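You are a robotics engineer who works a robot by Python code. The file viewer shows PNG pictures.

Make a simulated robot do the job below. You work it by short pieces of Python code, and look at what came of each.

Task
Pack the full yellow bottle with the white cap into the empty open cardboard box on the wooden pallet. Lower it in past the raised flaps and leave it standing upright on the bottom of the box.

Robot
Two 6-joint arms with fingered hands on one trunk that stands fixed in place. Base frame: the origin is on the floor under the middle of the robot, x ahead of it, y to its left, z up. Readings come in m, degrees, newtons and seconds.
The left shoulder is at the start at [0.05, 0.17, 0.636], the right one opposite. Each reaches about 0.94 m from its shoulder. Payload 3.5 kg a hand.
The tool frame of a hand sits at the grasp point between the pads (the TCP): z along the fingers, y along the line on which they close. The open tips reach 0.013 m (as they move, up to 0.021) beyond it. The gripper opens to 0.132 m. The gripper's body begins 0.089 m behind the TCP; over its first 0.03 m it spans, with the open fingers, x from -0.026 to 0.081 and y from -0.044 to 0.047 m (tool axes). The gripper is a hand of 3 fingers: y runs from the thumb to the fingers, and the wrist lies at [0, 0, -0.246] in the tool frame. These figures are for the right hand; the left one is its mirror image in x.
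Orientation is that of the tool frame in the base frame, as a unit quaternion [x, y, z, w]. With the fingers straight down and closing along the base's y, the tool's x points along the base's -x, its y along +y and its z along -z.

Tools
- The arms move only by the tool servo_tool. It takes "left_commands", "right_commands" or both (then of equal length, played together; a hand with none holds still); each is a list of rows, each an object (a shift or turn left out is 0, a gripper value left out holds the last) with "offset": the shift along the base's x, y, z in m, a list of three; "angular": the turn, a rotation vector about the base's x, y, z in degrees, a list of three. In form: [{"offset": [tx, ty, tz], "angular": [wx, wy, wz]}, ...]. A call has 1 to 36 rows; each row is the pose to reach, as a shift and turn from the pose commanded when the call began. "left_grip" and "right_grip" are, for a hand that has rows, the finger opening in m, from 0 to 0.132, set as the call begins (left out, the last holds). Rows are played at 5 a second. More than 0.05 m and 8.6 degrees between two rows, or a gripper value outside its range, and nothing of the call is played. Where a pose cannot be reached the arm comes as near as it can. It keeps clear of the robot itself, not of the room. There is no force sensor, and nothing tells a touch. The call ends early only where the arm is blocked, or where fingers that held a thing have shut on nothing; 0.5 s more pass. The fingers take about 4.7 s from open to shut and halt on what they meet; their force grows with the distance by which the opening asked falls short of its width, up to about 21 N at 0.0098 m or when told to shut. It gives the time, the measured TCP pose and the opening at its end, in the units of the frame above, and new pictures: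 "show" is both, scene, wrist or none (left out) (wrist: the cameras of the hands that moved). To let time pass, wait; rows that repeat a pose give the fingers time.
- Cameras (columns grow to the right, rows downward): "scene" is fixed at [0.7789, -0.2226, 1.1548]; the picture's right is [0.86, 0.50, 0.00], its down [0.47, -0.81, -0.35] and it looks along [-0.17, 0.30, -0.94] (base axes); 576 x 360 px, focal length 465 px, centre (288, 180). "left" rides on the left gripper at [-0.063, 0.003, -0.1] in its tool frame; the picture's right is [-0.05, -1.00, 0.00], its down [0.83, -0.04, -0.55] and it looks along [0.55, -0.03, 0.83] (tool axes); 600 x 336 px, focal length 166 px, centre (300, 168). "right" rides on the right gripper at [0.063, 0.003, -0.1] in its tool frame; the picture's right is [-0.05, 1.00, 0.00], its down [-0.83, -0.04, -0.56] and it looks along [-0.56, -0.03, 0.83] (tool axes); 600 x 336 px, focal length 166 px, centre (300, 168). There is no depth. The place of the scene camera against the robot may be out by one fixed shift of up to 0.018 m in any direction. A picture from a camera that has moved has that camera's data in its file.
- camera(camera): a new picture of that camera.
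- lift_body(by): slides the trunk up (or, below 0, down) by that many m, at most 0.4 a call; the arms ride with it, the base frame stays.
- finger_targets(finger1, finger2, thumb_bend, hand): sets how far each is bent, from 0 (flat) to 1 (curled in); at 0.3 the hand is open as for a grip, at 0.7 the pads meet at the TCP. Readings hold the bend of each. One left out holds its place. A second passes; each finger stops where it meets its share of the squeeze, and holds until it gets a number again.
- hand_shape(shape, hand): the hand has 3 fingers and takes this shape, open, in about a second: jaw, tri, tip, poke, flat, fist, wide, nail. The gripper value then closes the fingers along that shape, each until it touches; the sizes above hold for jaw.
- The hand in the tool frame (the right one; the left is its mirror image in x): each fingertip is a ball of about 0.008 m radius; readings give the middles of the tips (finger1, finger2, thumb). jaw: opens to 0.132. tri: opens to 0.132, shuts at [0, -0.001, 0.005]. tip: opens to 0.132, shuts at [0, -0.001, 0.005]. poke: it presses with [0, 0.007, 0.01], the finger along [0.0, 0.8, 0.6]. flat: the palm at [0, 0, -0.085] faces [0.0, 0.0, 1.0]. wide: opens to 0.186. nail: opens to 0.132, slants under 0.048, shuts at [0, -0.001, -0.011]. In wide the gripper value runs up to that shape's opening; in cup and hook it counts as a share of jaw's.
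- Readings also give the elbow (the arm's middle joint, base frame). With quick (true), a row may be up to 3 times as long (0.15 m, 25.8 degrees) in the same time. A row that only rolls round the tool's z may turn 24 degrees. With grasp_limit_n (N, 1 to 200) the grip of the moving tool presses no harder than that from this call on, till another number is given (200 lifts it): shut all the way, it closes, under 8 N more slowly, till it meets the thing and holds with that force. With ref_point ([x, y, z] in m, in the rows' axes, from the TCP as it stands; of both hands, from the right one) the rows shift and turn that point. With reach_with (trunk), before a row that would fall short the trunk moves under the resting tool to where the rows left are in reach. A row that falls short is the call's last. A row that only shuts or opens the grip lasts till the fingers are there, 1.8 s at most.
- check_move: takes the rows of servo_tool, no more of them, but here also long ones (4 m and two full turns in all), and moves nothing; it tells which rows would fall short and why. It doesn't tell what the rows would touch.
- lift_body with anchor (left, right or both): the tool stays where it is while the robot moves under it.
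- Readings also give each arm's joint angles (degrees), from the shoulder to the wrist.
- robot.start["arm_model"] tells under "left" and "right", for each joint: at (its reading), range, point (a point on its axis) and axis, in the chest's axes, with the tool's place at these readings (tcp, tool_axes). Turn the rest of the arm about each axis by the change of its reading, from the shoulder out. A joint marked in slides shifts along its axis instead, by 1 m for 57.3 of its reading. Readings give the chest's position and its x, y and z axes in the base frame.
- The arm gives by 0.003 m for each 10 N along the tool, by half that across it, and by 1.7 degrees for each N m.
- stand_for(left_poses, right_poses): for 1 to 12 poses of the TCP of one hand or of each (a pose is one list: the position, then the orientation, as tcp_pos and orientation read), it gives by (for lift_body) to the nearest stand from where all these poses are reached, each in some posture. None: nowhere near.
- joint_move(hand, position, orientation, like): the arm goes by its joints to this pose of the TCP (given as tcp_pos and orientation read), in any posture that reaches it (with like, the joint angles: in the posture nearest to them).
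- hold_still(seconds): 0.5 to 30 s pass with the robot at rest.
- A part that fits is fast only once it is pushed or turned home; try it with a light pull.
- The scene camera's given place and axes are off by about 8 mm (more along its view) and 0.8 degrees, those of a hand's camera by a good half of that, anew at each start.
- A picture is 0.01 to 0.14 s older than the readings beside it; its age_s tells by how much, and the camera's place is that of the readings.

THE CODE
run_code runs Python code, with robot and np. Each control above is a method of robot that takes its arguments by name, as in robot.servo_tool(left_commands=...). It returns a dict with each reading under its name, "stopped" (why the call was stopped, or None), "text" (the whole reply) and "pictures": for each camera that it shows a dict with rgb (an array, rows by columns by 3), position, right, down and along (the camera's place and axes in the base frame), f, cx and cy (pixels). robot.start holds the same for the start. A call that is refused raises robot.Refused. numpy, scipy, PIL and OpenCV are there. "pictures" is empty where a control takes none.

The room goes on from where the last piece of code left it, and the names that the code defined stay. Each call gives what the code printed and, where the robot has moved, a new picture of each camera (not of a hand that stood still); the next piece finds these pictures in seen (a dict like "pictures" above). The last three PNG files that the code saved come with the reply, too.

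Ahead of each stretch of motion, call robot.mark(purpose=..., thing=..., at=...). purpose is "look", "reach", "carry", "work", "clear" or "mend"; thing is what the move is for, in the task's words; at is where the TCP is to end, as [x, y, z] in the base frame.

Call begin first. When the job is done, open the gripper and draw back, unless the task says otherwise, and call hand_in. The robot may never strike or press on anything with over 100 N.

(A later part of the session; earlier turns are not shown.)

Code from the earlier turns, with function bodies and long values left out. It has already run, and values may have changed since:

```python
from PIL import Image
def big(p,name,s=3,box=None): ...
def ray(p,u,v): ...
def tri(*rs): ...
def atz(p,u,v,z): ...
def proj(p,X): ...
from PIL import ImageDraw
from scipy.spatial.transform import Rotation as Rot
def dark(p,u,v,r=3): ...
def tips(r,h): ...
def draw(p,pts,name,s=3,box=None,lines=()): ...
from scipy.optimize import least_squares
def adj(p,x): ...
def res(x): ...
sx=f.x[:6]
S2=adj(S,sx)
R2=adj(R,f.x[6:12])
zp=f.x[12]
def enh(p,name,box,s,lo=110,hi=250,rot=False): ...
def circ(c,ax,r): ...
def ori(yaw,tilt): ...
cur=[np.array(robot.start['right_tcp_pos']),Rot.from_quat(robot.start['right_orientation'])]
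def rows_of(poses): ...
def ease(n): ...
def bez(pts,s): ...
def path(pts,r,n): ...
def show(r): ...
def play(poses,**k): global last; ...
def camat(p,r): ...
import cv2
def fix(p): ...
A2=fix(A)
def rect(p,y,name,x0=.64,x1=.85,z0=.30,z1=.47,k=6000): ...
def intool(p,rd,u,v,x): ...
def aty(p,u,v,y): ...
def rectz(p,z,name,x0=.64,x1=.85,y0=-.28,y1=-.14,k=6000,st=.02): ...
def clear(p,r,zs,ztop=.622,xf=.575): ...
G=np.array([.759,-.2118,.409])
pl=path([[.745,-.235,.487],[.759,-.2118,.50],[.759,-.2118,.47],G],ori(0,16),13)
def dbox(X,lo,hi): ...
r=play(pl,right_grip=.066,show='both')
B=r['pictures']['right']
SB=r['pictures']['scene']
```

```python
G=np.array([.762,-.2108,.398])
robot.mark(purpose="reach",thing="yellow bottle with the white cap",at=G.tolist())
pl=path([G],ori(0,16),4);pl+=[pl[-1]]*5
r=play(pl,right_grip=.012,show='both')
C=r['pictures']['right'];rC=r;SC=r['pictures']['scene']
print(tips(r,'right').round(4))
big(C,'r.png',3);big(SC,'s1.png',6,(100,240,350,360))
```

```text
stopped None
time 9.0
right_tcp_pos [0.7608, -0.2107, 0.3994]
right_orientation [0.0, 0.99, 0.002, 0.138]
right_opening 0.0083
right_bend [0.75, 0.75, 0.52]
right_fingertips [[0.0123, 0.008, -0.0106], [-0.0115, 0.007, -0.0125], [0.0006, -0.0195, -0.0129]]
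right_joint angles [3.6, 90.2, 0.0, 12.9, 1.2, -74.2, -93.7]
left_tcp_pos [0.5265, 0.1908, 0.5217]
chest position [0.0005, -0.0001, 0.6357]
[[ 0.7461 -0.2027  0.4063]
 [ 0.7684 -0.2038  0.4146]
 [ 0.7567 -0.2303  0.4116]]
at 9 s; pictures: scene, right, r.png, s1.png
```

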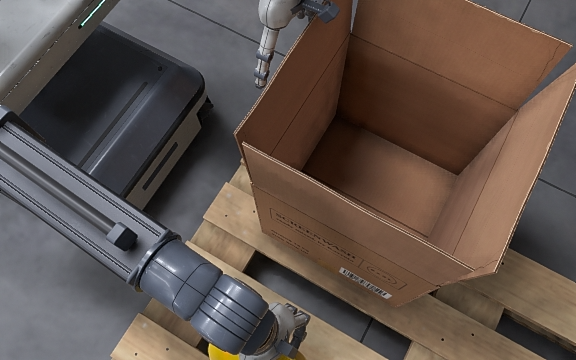

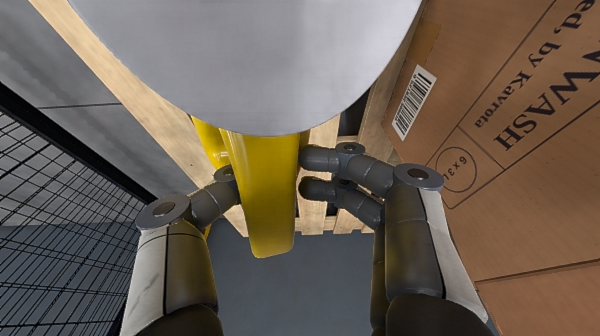

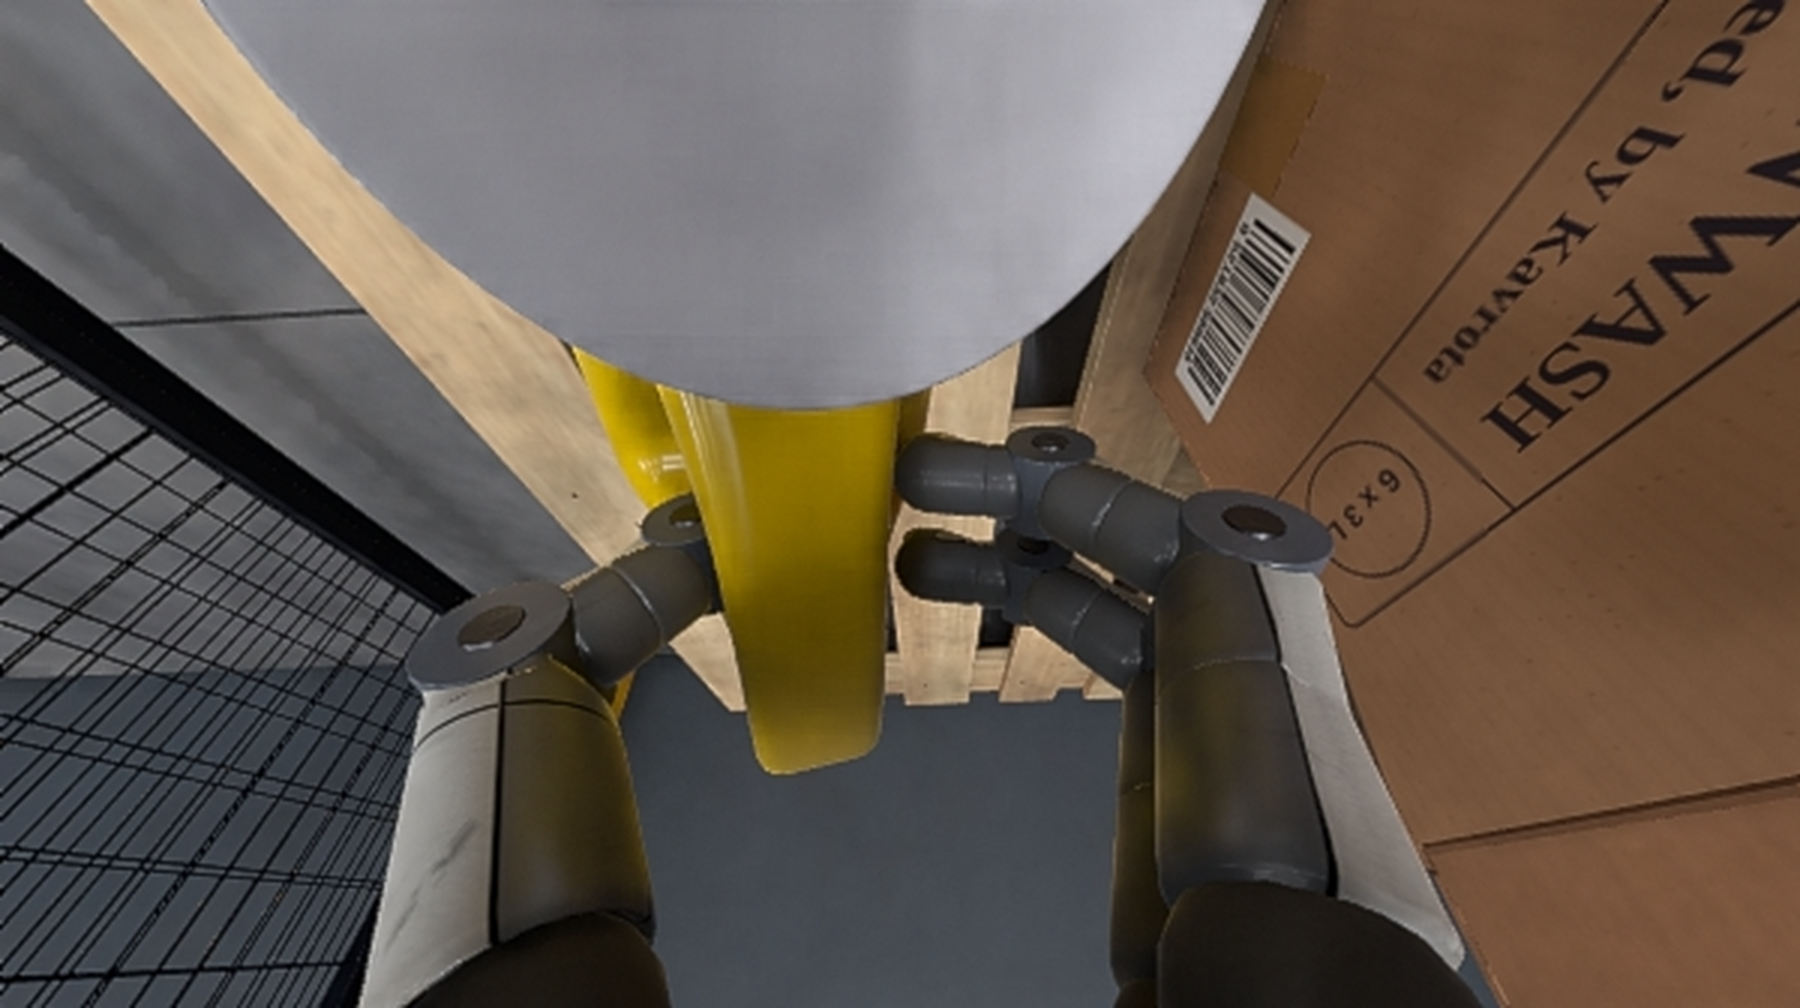

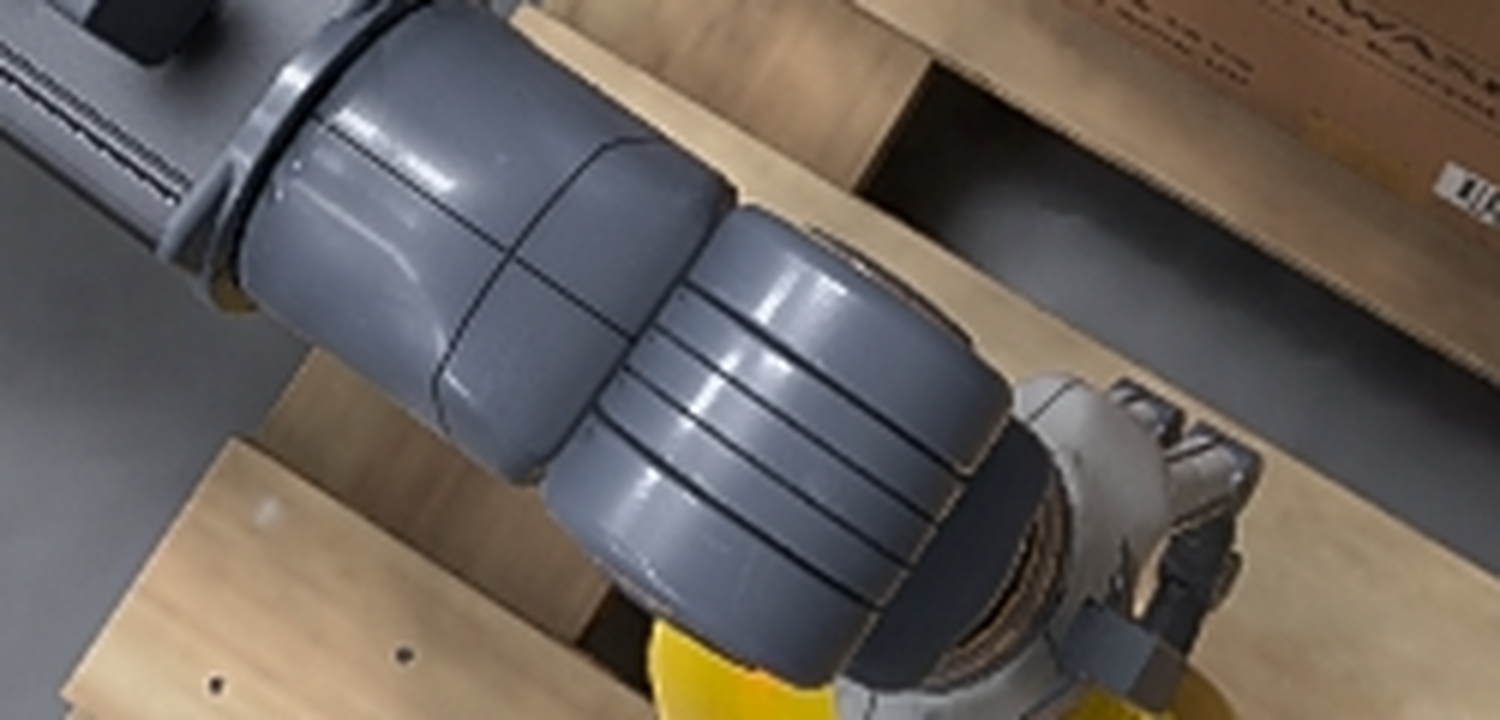

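```python
B2=fix(B);C2=fix(C)
def capedge(p):
    a=np.asarray(p['rgb']).astype(int);m=((a[...,2]>=a[...,0])&(a[...,2]>95)).astype('uint8')
    m=cv2.morphologyEx(m,cv2.MORPH_OPEN,np.ones((5,5)));n,l=cv2.connectedComponents(m);m=(l==l[30,285]).astype('uint8')
    c=max(cv2.findContours(m,cv2.RETR_EXTERNAL,cv2.CHAIN_APPROX_NONE)[0],key=len)[:,0]+.5
    return c[c[:,1]>3][::6]
eb=np.array([atz(B2,*q,.4443) for q in capedge(B)])
ff=least_squares(lambda x:np.linalg.norm(eb[:,:2]-x[:2],axis=1)-x[2],[.69,-.21,.023],loss='cauchy',f_scale=.0005);print('cap from B',ff.x,B2['position'])
print('hend',tri(ray(R2,342,280),ray(A2,280+505/8,80+977/8),ray(B2,912/3,696/3)))
print(atz(B2,864/3,692/3,.441),atz(B2,960/3,690/3,.441))
c2=robot.camera(camera='right');show(c2);s2=robot.camera(camera='scene')
big(c2['pictures']['right'],'r.png',3);big(s2['pictures']['scene'],'s1.png',10,(190,280,340,360))
rectz(adj(s2['pictures']['scene'],sx),.2,'a.png',.6,.88,-.32,-.14,5000)
```

```text
cap from B [ 0.68508063 -0.2109762   0.02307142] [ 0.67060694 -0.20812319  0.48923829]
hend (array([ 0.7976, -0.2117,  0.4439]), [0.0006, 0.0002, 0.0005])
[ 0.801  -0.2239  0.441 ] [ 0.802  -0.1988  0.441 ]
stopped None
time None
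right_tcp_pos None
right_orientation None
right_opening None
right_bend None
right_fingertips None
right_joint angles None
left_tcp_pos None
chest position None
at 9 s; pictures: r.png, s1.png, a.png
```

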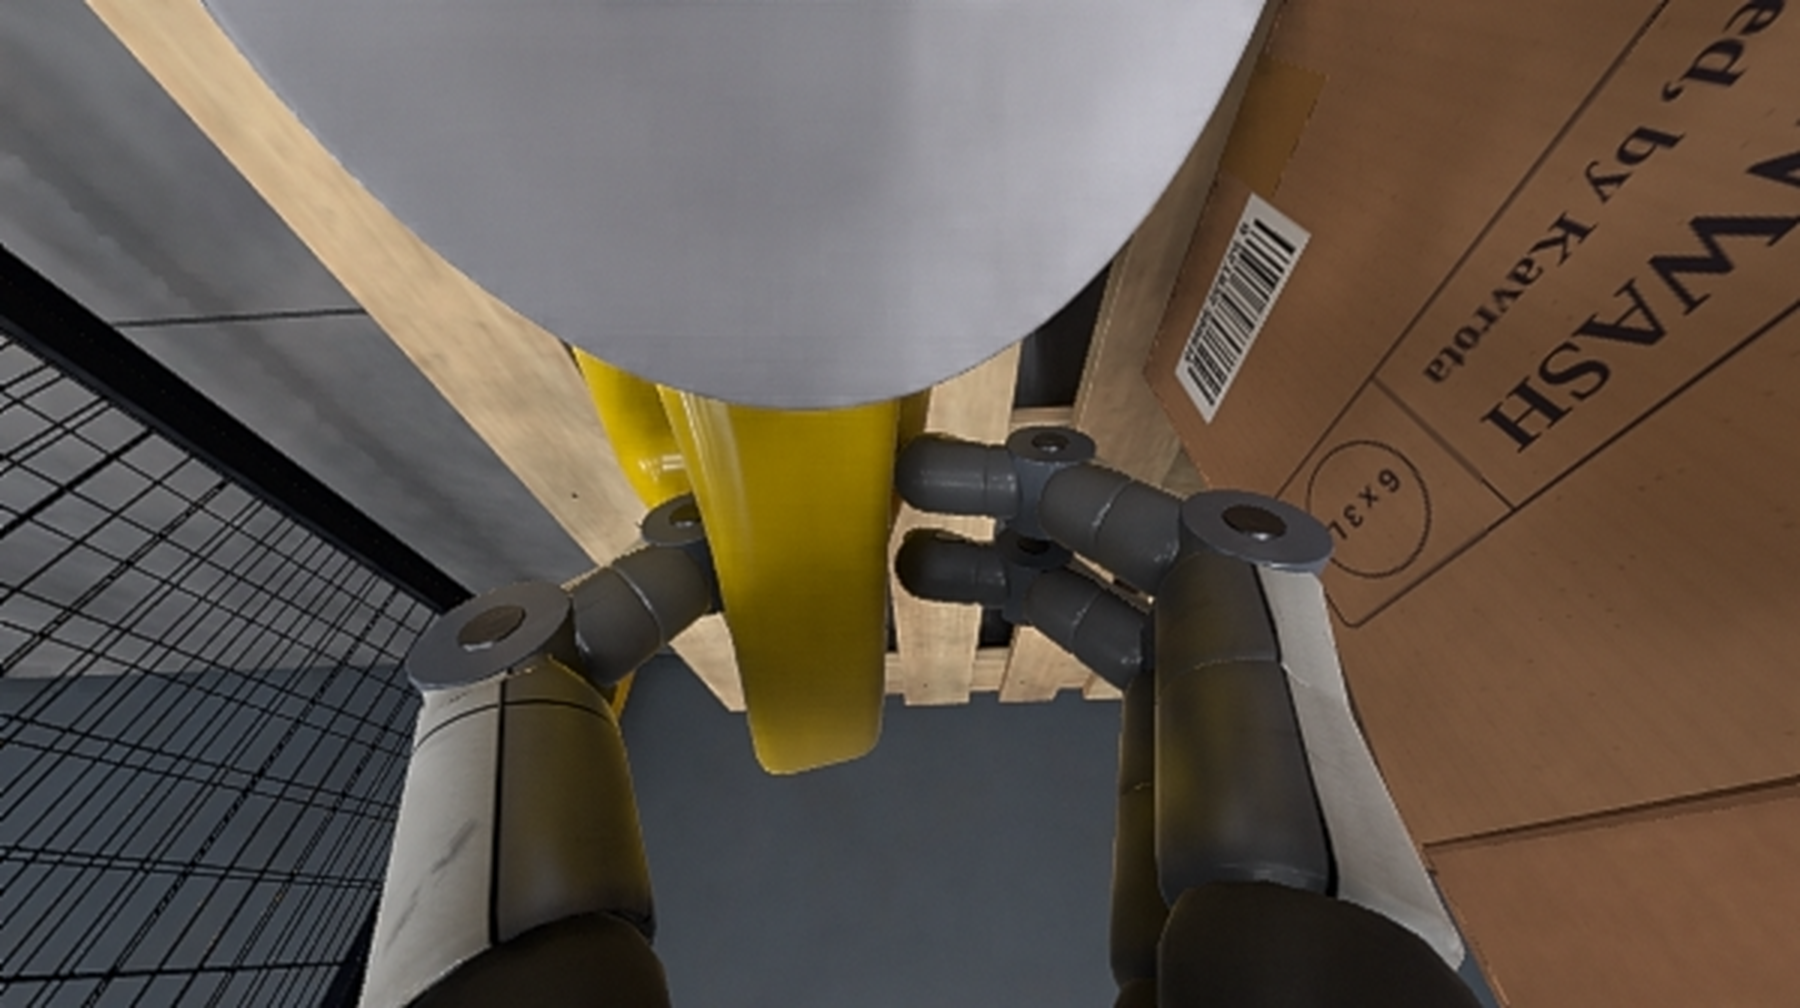

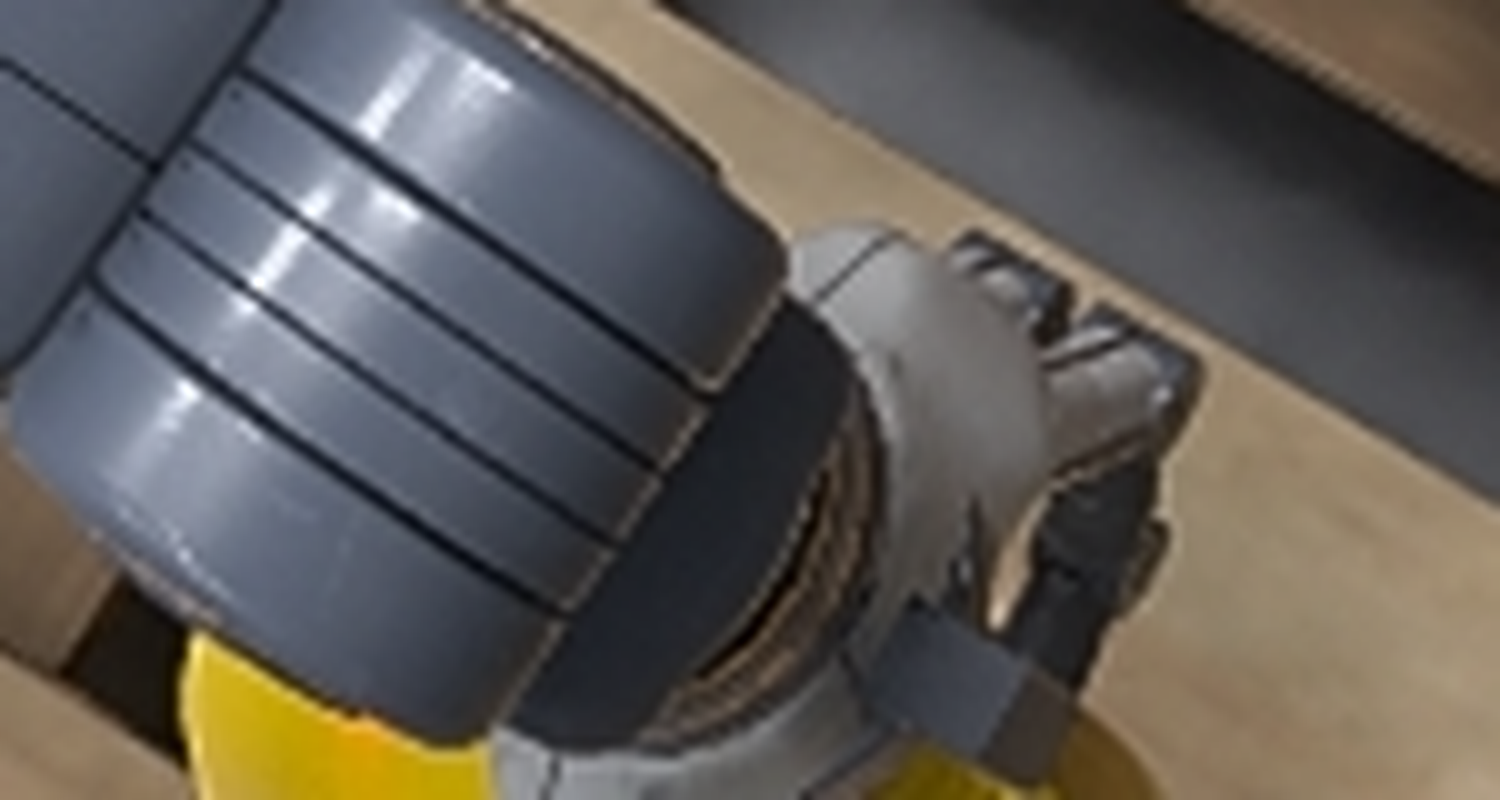

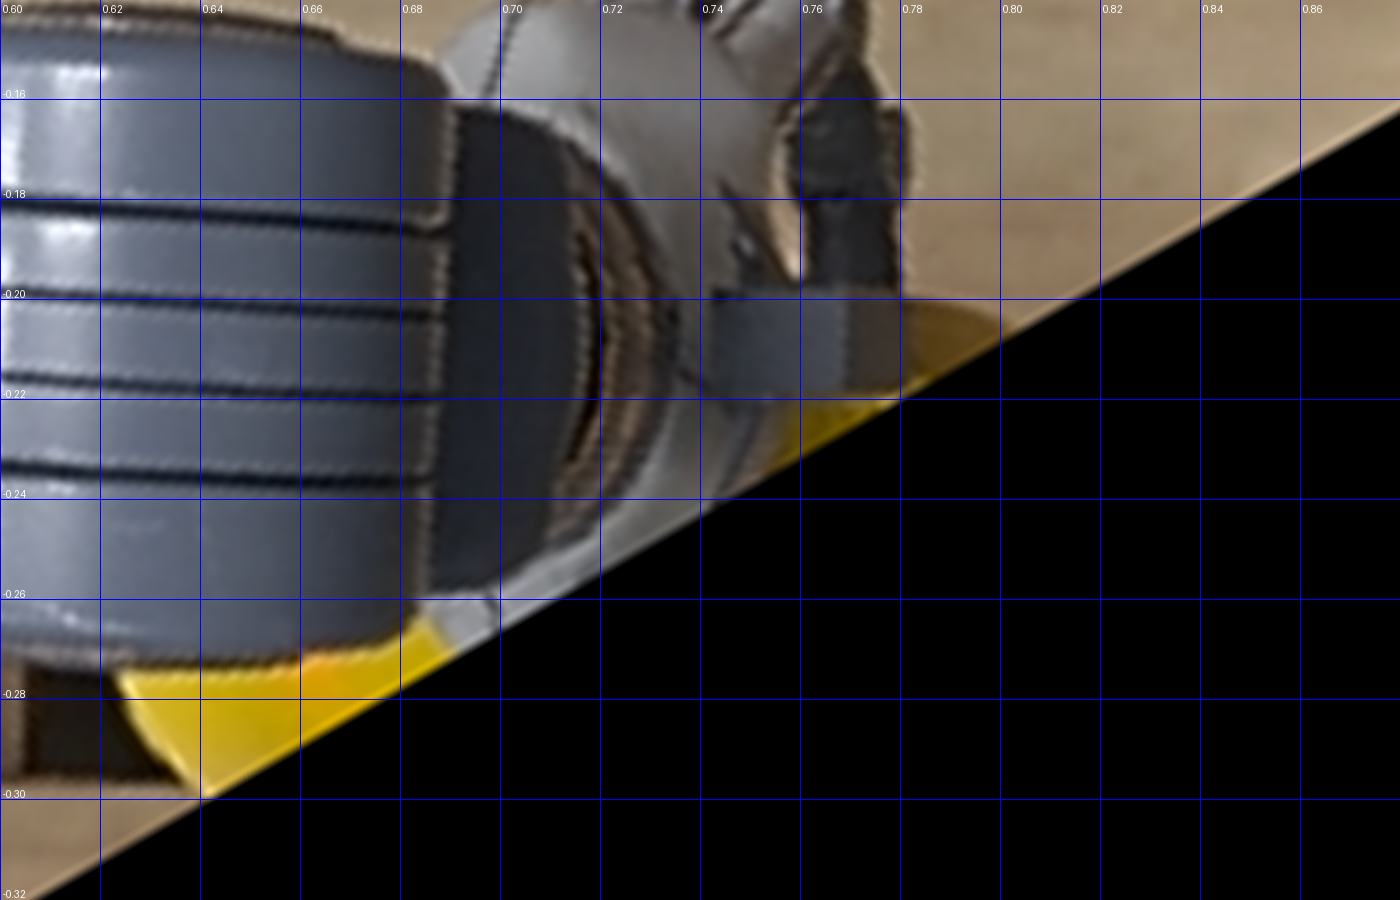

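```python
O=np.array([.74,-.2113,zp])
capc=np.array([.6851,-.211,.4443])-O
h1=atz(B2,870/3,694/3,.4435)-O;h2=atz(B2,953/3,693/3,.4435)-O
def rr(z,a=.0825,b=.051,c=.025):
    out=[]
    for k,(i,j) in enumerate([(1,1),(-1,1),(-1,-1),(1,-1)]):
        for t in np.linspace(0,np.pi/2,7)+k*np.pi/2: out.append([i*(a-c)+c*np.cos(t)-.002,j*(b-c)+c*np.sin(t),z])
    return np.array(out+out[:1])
def fitpose(p,e,hq,x0=np.zeros(6),extra=None):
    def res(x):
        M=Rot.from_rotvec(x[3:]);t=O+x[:3];c=t+M.apply(capc);n=M.apply([0,0,1]);out=[]
        for q in e:
            o,d=ray(p,*q);X=o+d*((c-o)@n)/(d@n);out.append((np.linalg.norm(X-c)-.02307)/.0003)
        for h,q in zip((h1,h2),hq): out+=list((proj(p,t+M.apply(h))-np.array(q))/.6)
        if extra: out+=extra(t,M)
        return out
    g=least_squares(res,x0,loss='soft_l1');return g
g=fitpose(C2,capedge(C),[(768/3,771/3),(871/3,750/3)])
def rep(g):
    M=Rot.from_rotvec(g.x[3:]);t=O+g.x[:3]
    print('cost',round(g.cost,1),'base',t.round(4),'rpy',M.as_euler('xyz',degrees=True).round(1),'cap',(t+M.apply(capc)).round(4));b=t+M.apply(rr(0));print('lowest',b[b[:,2].argmin()].round(4),'min',b.min(0).round(3),'max',b.max(0).round(3));return t,M
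t,M=rep(g)
print('tips in bottle frame',(M.inv().apply(tips(rC,'right')-t)+O).round(4))
SC2=adj(SC,sx)
draw(SC2,[],'s1.png',8,(190,280,340,360),[t+M.apply(rr(z)) for z in(.005,.17)])
draw(S2,[],'s2.png',8,(190,280,340,360),[O+rr(z) for z in(.005,.17)])
draw(C2,[t+M.apply(h1),t+M.apply(h2)]+list(tips(rC,'right')),'r.png',3,None,[circ(t+M.apply(capc),M.apply([0,0,1]),.023)])
```

```text
cost 3.1 base [ 0.7305 -0.2867  0.1508] rpy [-12.4  -2.6  -9.4] cap [ 0.6736 -0.2106  0.4468]
lowest [ 0.674  -0.2277  0.137 ] min [ 0.643 -0.345  0.137] max [ 0.815 -0.228  0.164]
tips in bottle frame [[ 0.7534 -0.1825  0.4057]
 [ 0.776  -0.1815  0.4134]
 [ 0.7686 -0.2083  0.4048]]
at 9 s; pictures: s1.png, s2.png, r.png
```

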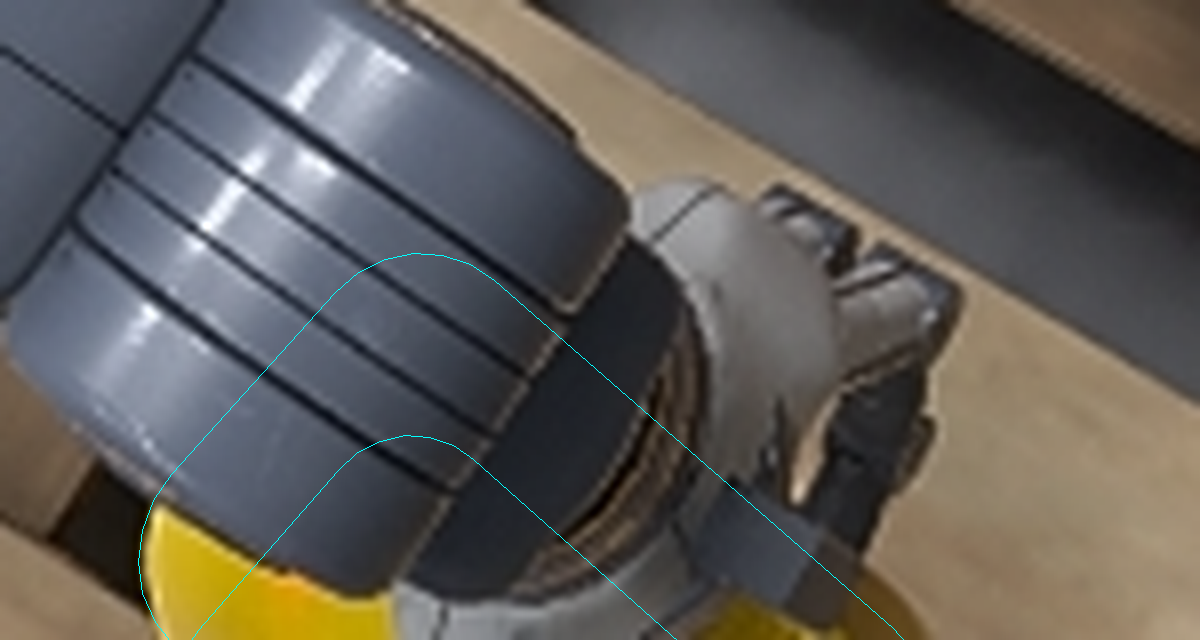

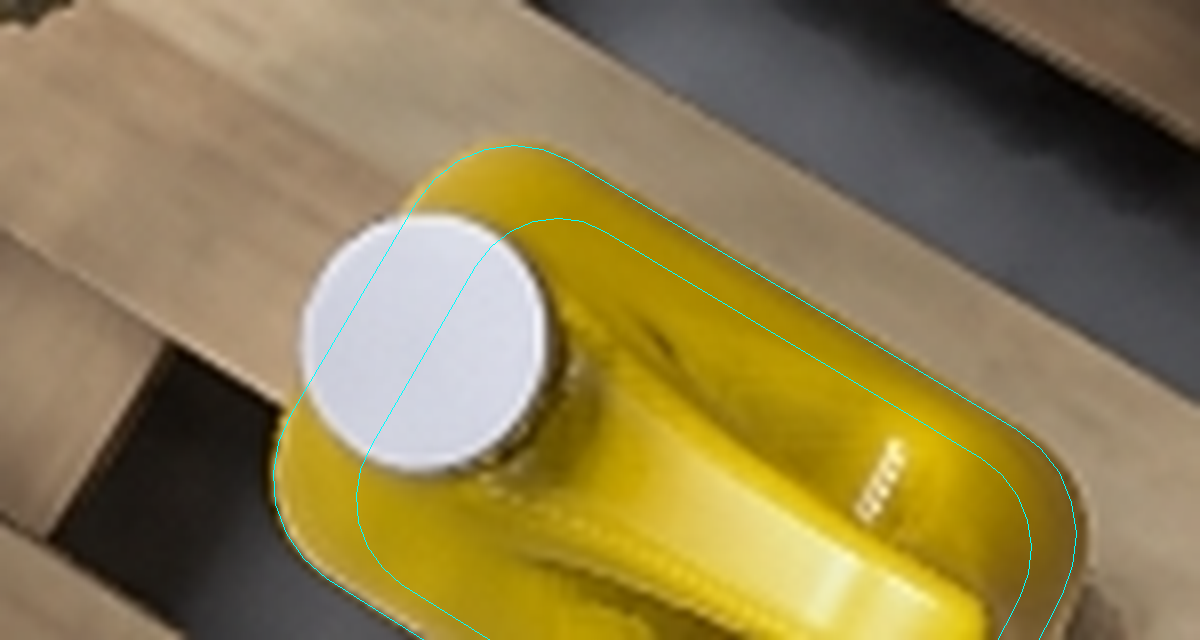

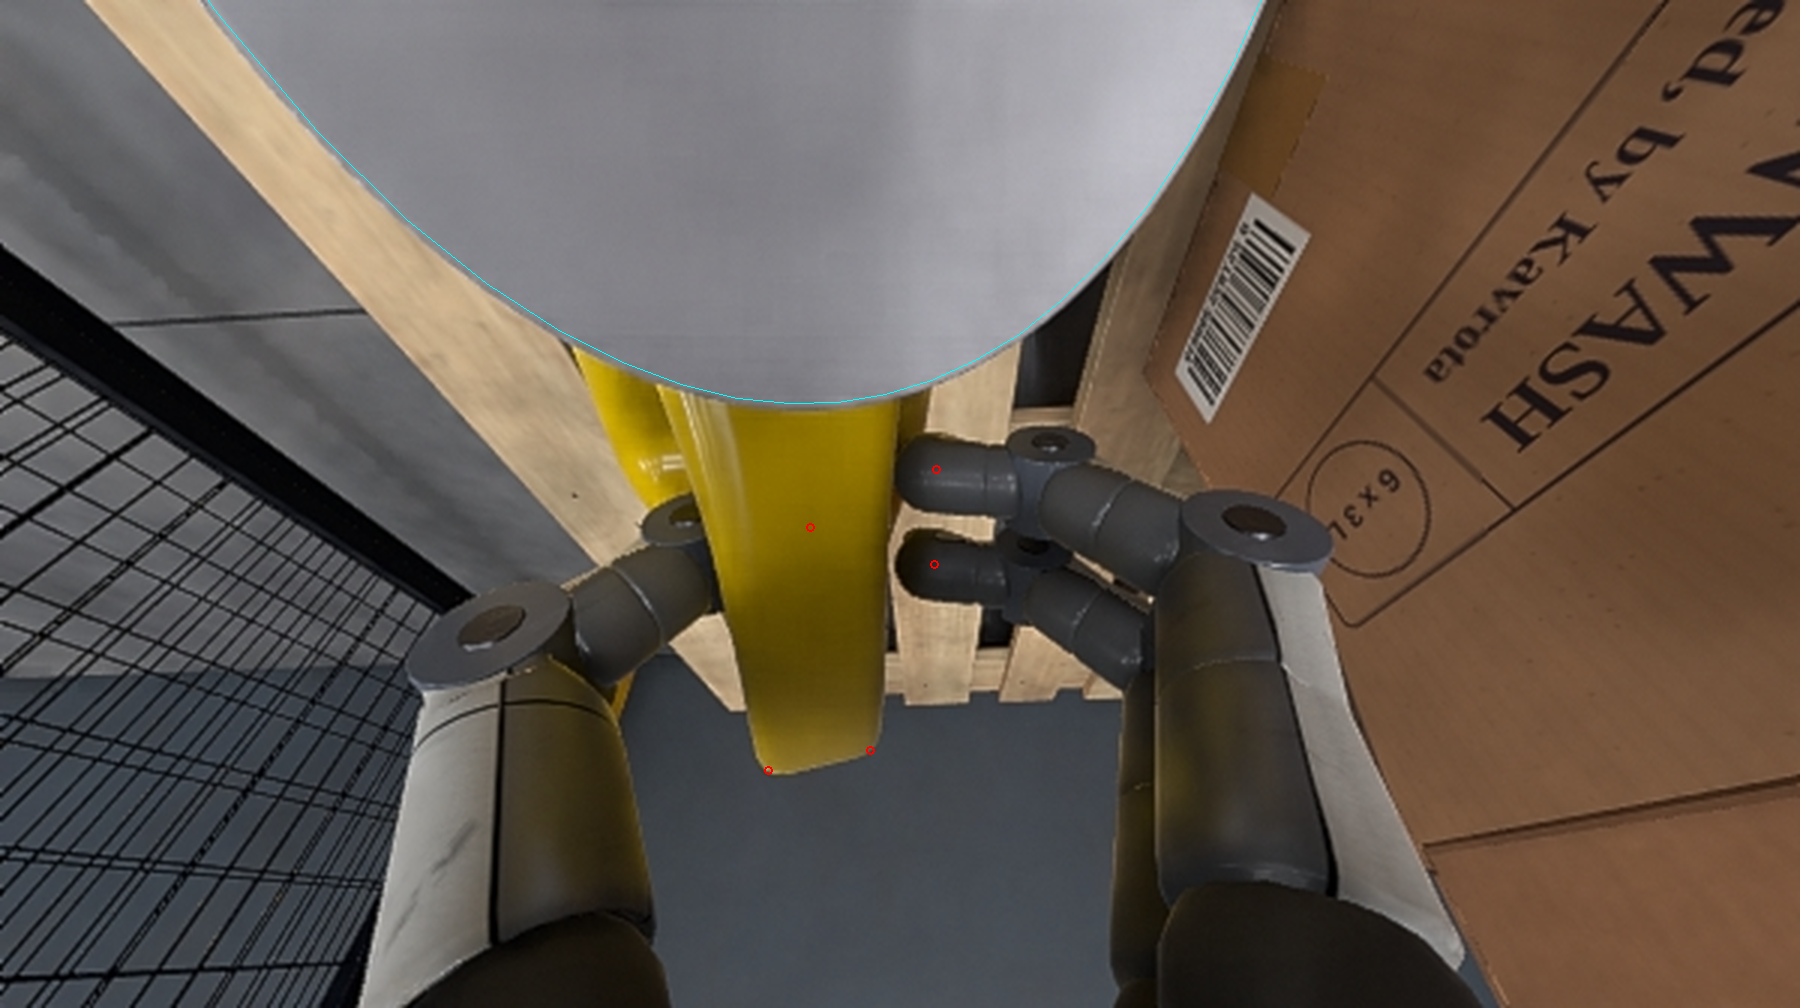

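```python
o=Rot.from_euler('x',11,degrees=True)*Rot.from_euler('z',8,degrees=True)*cur[1]
tg=[.757,-.203,.455]
robot.mark(purpose="carry",thing="yellow bottle with the white cap",at=tg)
r=play(path([[.762,-.2108,.43],tg],o,9),show='both')
E=r['pictures']['right'];rE=r;SE=r['pictures']['scene']
big(E,'r.png',3);big(SE,'s1.png',6,(100,240,350,360))
```

```text
stopped None
time 11.2
right_tcp_pos [0.7571, -0.2025, 0.4565]
right_orientation [-0.055, 0.982, 0.106, 0.147]
right_opening 0.0088
right_bend [0.74, 0.74, 0.5]
right_fingertips [[0.0123, 0.008, -0.0106], [-0.0115, 0.0081, -0.0112], [0.0, -0.0205, -0.0116]]
right_joint angles [7.8, 94.6, 0.0, 13.0, 15.4, -80.4, -105.0]
left_tcp_pos [0.5265, 0.1907, 0.5217]
chest position [0.0005, -0.0002, 0.6357]
at 11 s; pictures: scene, right, r.png, s1.png
```

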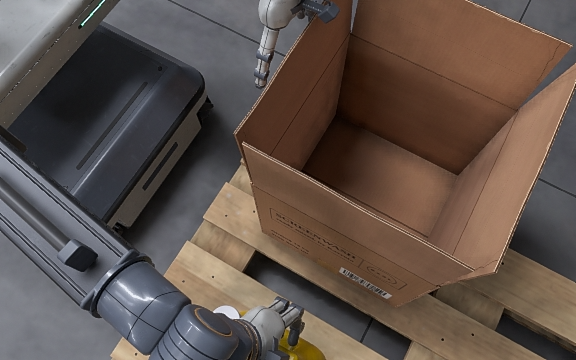

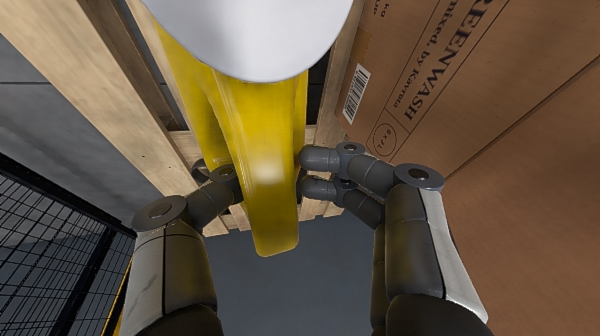

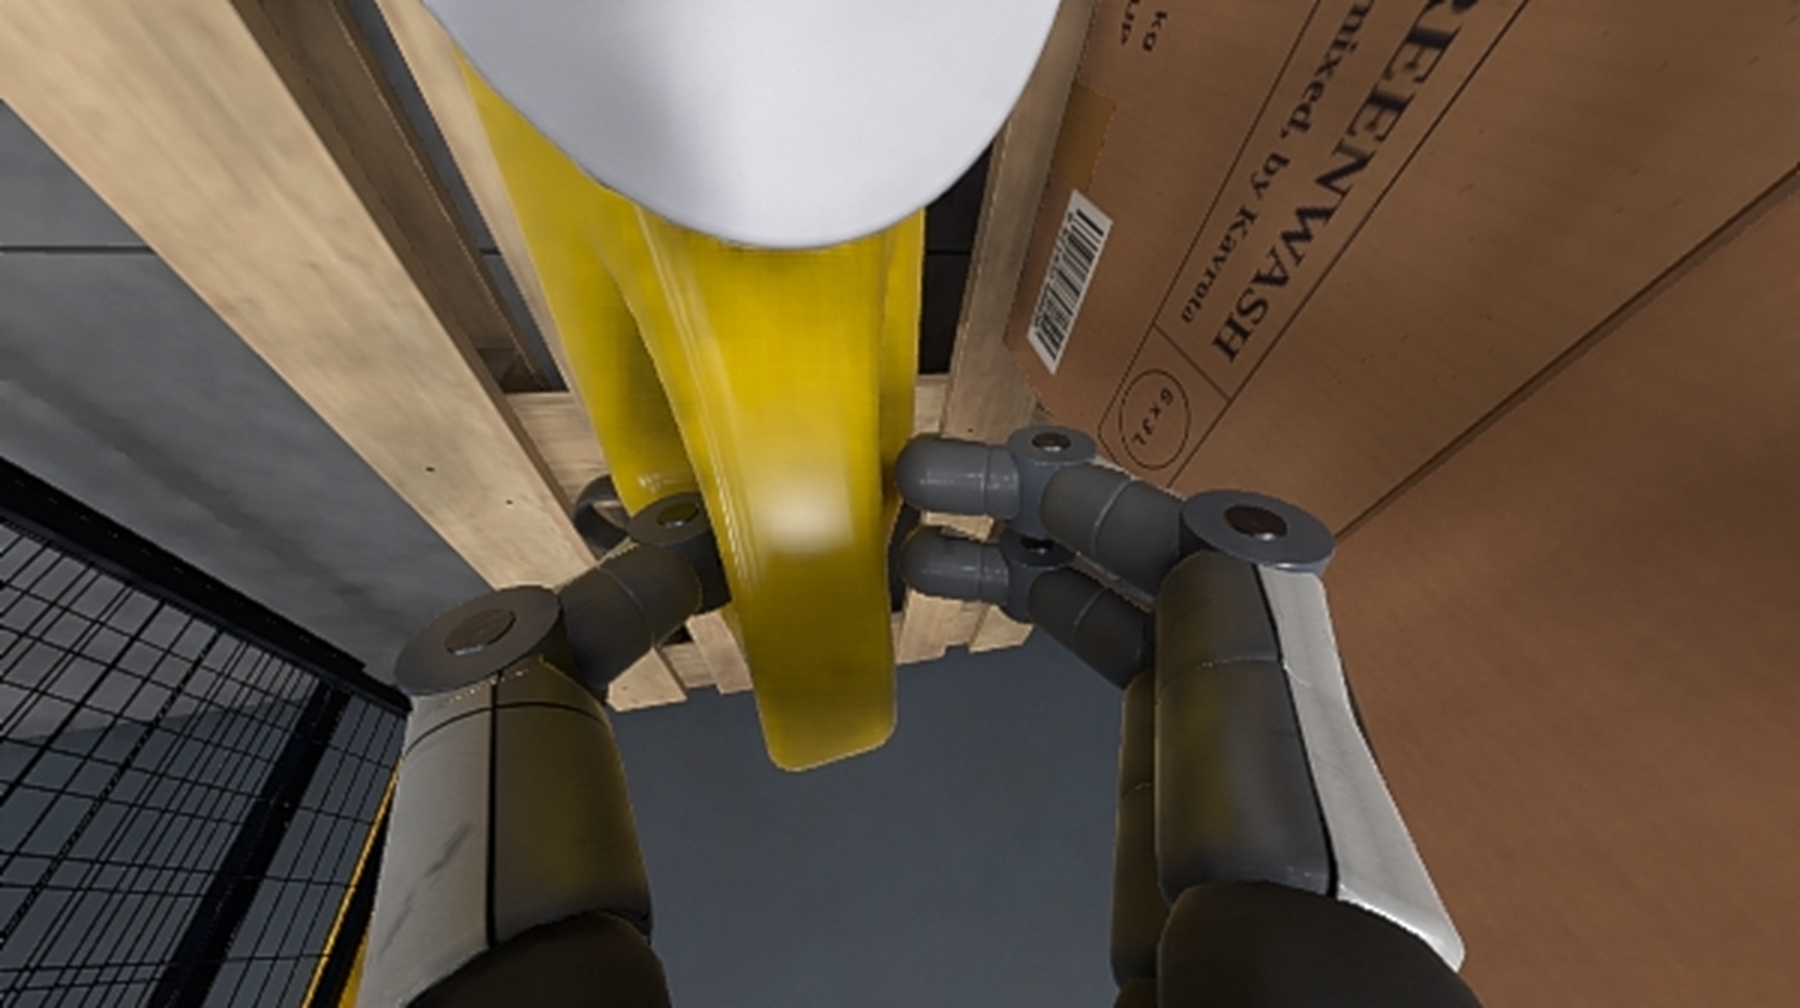

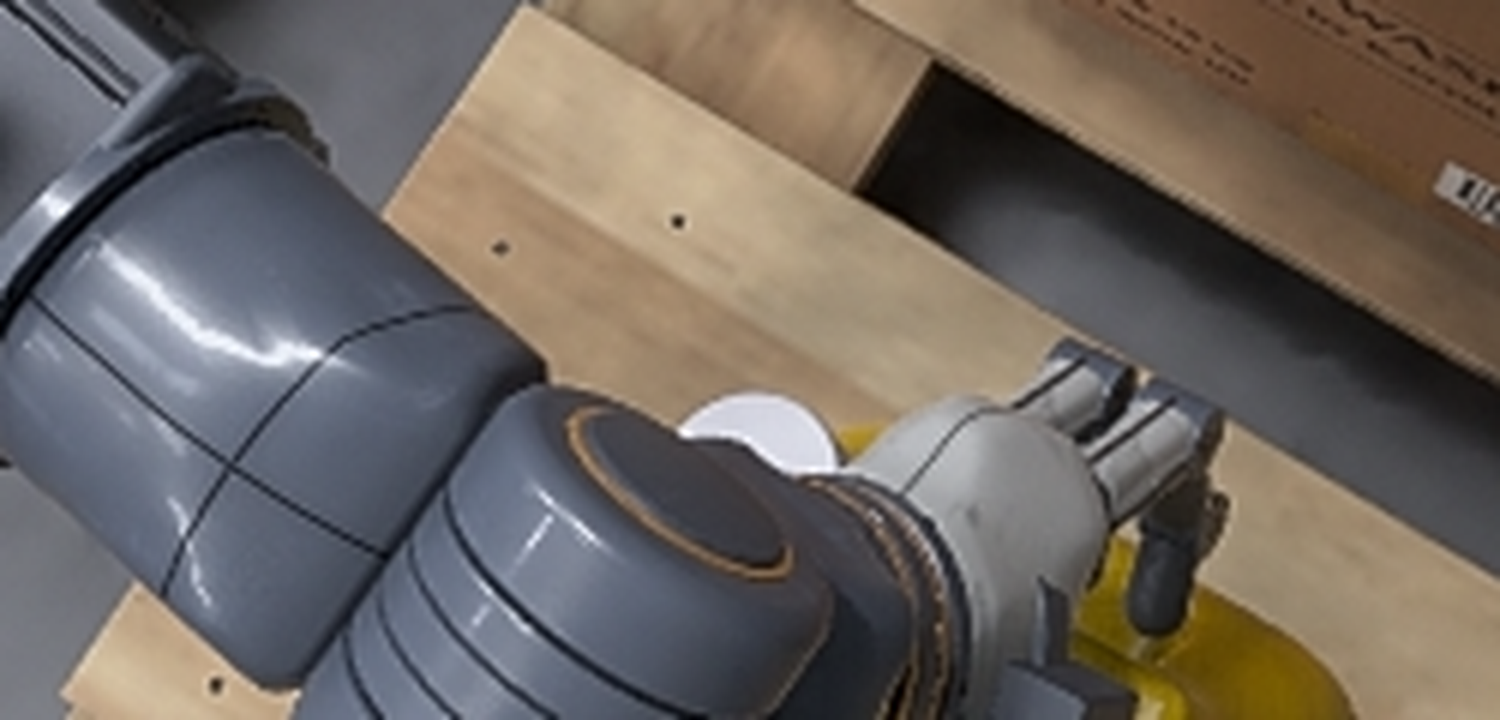

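```python
E2=fix(E);SE2=adj(SE,sx)
def ex(t,M):
    c=t+M.apply(capc);n=M.apply([0,0,1]);out=[]
    for q in[(100+682/6,240+427/6),(100+715/6,240+401/6),(100+762/6,240+392/6),(100+815/6,240+413/6),(100+838/6,240+455/6)]:
        o,d=ray(SE2,*q);X=o+d*((c-o)@n)/(d@n);out.append((np.linalg.norm(X-c)-.02307)/.003)
    return out
g=fitpose(E2,capedge(E),[(782/3,769/3),(886/3,742/3)],np.array([0.02,0,.05,0,-.1,0]),ex)
t,M=rep(g)
print('tips in bottle frame',(M.inv().apply(tips(rE,'right')-t)+O).round(4),'tcp',(M.inv().apply(rE['right_tcp_pos']-t)+O).round(4))
print(tips(rE,'right').round(4),'com',t+M.apply([0,0,.12]))
draw(SE2,[],'s1.png',8,(190,280,340,360),[t+M.apply(rr(z)) for z in(.005,.17)]+[circ(t+M.apply(capc),M.apply([0,0,1]),.023)])
n=robot.camera(camera='right')['pictures']['right']
draw(fix(n),[t+M.apply(h1),t+M.apply(h2)]+list(tips(rE,'right')),'r.png',3,None,[circ(t+M.apply(capc),M.apply([0,0,1]),.023)]+[t+M.apply(rr(z)) for z in(.005,.17)])
```

```text
cost 4.1 base [ 0.7953 -0.2525  0.1969] rpy [ -5.4 -13.9   0.4] cap [ 0.6685 -0.2242  0.4794]
lowest [ 0.7147 -0.2207  0.1738] min [ 0.713 -0.304  0.174] max [ 0.874 -0.201  0.219]
tips in bottle frame [[ 0.7523 -0.1824  0.4146]
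 [ 0.7759 -0.1809  0.4168]
 [ 0.7669 -0.2089  0.4076]] tcp [ 0.7657 -0.1858  0.4029]
[[ 0.7414 -0.1981  0.4642]
 [ 0.7638 -0.1963  0.472 ]
 [ 0.7567 -0.225   0.4634]] com [ 0.76649999 -0.2414069   0.31287684]
at 11 s; pictures: s1.png, r.png
```

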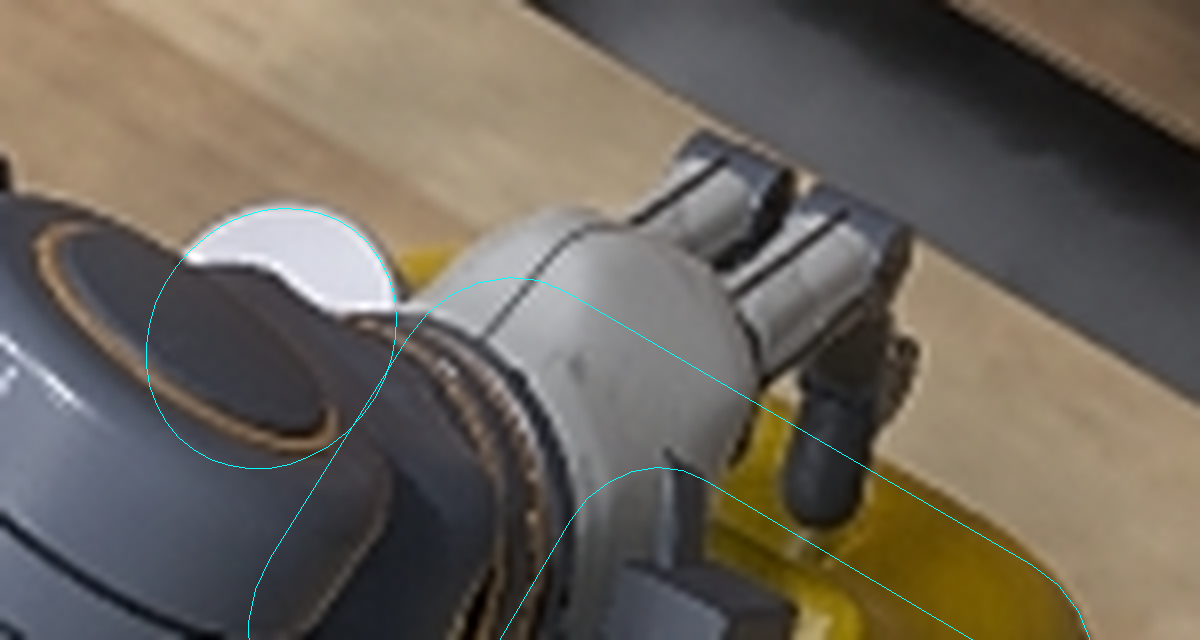

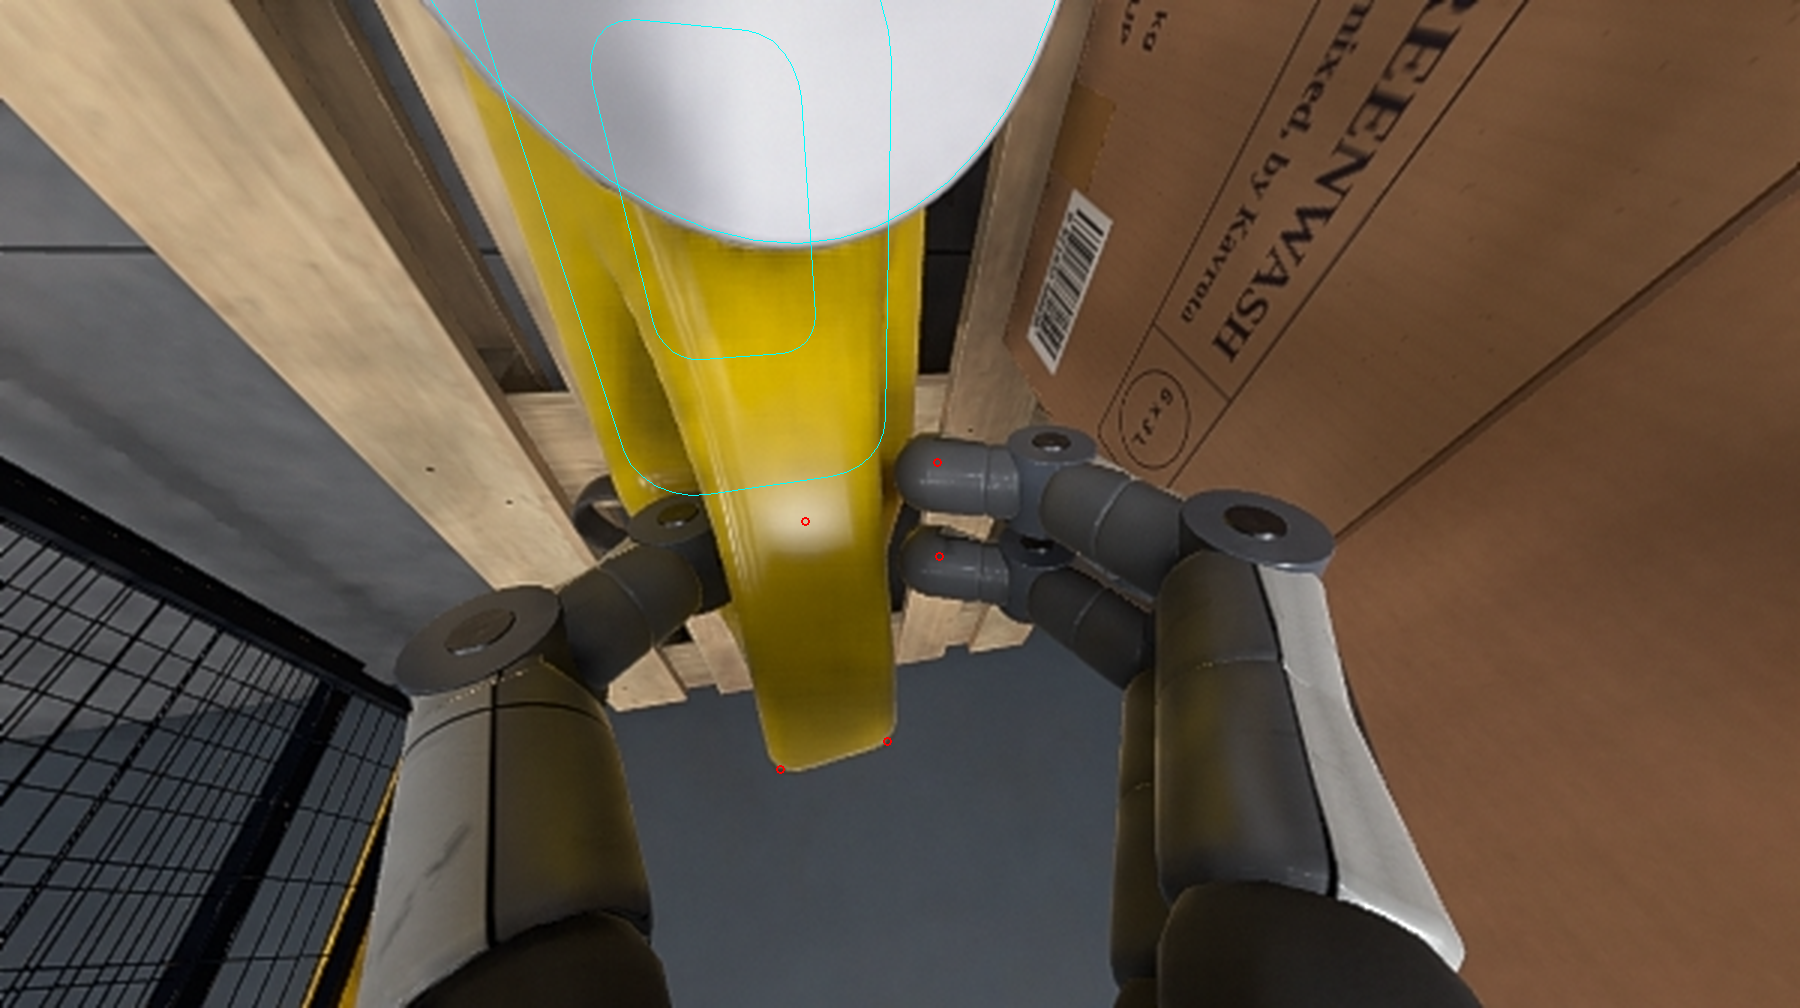

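```python
from scipy.optimize import minimize
kt=np.array([0,-.0205,-.0116]);kb=np.array([.7669,-.2089,.4076])-O
BP=np.vstack([rr(0),rr(.19),np.array(circ(capc,np.array([0,0,1.]),.024)),[h1,h2]])
ZF=zp+.006
def hori(psi,roll,p): return Rot.from_euler('z',psi,degrees=True)*Rot.from_euler('x',roll,degrees=True)*ori(8,p)
HP=np.array([[x,y,z] for x in(.05,.081) for y in(-.02,.02) for z in(-.089,-.125)]+[[x,y,z] for x in(-.02,.02) for y in(-.078,.075) for z in(-.06,0)]+[[-.055,0,-.13]])
def wall(X): return min(X[:,0].min()-.592,X[:,1].min()+.012,.915-X[:,0].max(),.33-X[:,1].max())
EE=np.array([[.575,y,.622] for y in np.linspace(-.018,.33,175)]+[[x,-.021,.622] for x in np.linspace(.587,.92,170)])
def armc(p,r,zs):
    w=np.array(p)+r.apply([0,0,-.246]);s=np.array([.05,-.17,zs]);L=np.linalg.norm(w-s);a=(s-w)/L
    t=np.clip((EE-w)@a,0,.11);d1=np.linalg.norm(EE-w-t[:,None]*a,axis=1).min()-.04
    b=r.apply([0,0,1]);t=np.clip((EE-w)@b,0,.15);d2=np.linalg.norm(EE-w-t[:,None]*b,axis=1).min()-.045
    return L,d1,d2,wall(p+r.apply(HP))
def plan(psi,roll,p0,p1,bx,by,zs,hang=(-4,-13)):
    Mh=Rot.from_euler('xyz',[hang[0],hang[1],psi],degrees=True);Mu=Rot.from_euler('z',psi,degrees=True)
    c=rr(0)[Mh.apply(rr(0))[:,2].argmin()];tu=np.array([bx,by,ZF]);th=tu+Mu.apply(c)-Mh.apply(c);out=[]
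    for t,M,p in((th,Mh,p0),(tu,Mu,p1)):
        o=hori(psi,roll,p);tcp=t+M.apply(kb)-o.apply(kt);out.append((tcp,np.array(armc(tcp,o,zs)+(wall(t+M.apply(BP)),))))
    return out
for psi in(-60,-75,-90,-105,-120):
  for roll in(11,15):
    for pmin in(5,-8):
        def cons(v):
            o=plan(psi,roll,v[0]*100,v[1]*100,*v[2:5]);return np.r_[.693-o[0][1][0],.693-o[1][1][0],o[0][1][1:]-v[5],o[1][1][1:]-v[5]]
        m=minimize(lambda v:-v[5],[.05,.05,.68,.09,.88,0],constraints=dict(type='ineq',fun=cons),bounds=[(pmin/100,.2),(-.08,.16)]+[(None,None)]*4,method='SLSQP')
        print(psi,roll,pmin,m.x.round(3),m.success)
```

```text
-60 11 5 [0.111 0.008 0.692 0.086 0.816 0.012] True
-60 11 -8 [0.111 0.008 0.692 0.086 0.816 0.012] True
-60 15 5 [ 0.05  -0.03   0.694  0.088  0.846  0.014] True
-60 15 -8 [ 0.045 -0.03   0.694  0.088  0.845  0.014] True
-75 11 5 [ 0.05  -0.063  0.667  0.083  0.837  0.01 ] True
-75 11 -8 [-0.041 -0.063  0.668  0.084  0.842  0.01 ] True
-75 15 5 [ 0.05  -0.051  0.678  0.082  0.861  0.009] True
-75 15 -8 [-0.038 -0.051  0.679  0.083  0.863  0.009] True
-90 11 5 [ 0.05  -0.01   0.66   0.071  0.823  0.003] True
-90 11 -8 [-0.08  -0.01   0.667  0.075  0.849  0.007] True
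-90 15 5 [ 0.05  -0.01   0.674  0.069  0.832  0.001] True
-90 15 -8 [-0.08  -0.011  0.684  0.074  0.849  0.005] True
-105 11 5 [ 0.05  -0.009  0.66   0.069  0.755 -0.005] True
-105 11 -8 [-0.08   0.013  0.668  0.078  0.836  0.004] True
-105 15 5 [ 0.05   0.001  0.663  0.068  0.806 -0.005] True
-105 15 -8 [-0.08   0.012  0.681  0.075  0.841  0.002] True
-120 11 5 [ 0.05   0.098  0.656  0.061  0.699 -0.013] True
-120 11 -8 [-0.08   0.055  0.673  0.077  0.813  0.003] True
-120 15 5 [ 0.05   0.029  0.662  0.063  0.732 -0.011] True
-120 15 -8 [-0.08   0.062  0.676  0.075  0.843  0.001] True
at 11 s; pictures: none, as the robot has not moved
```

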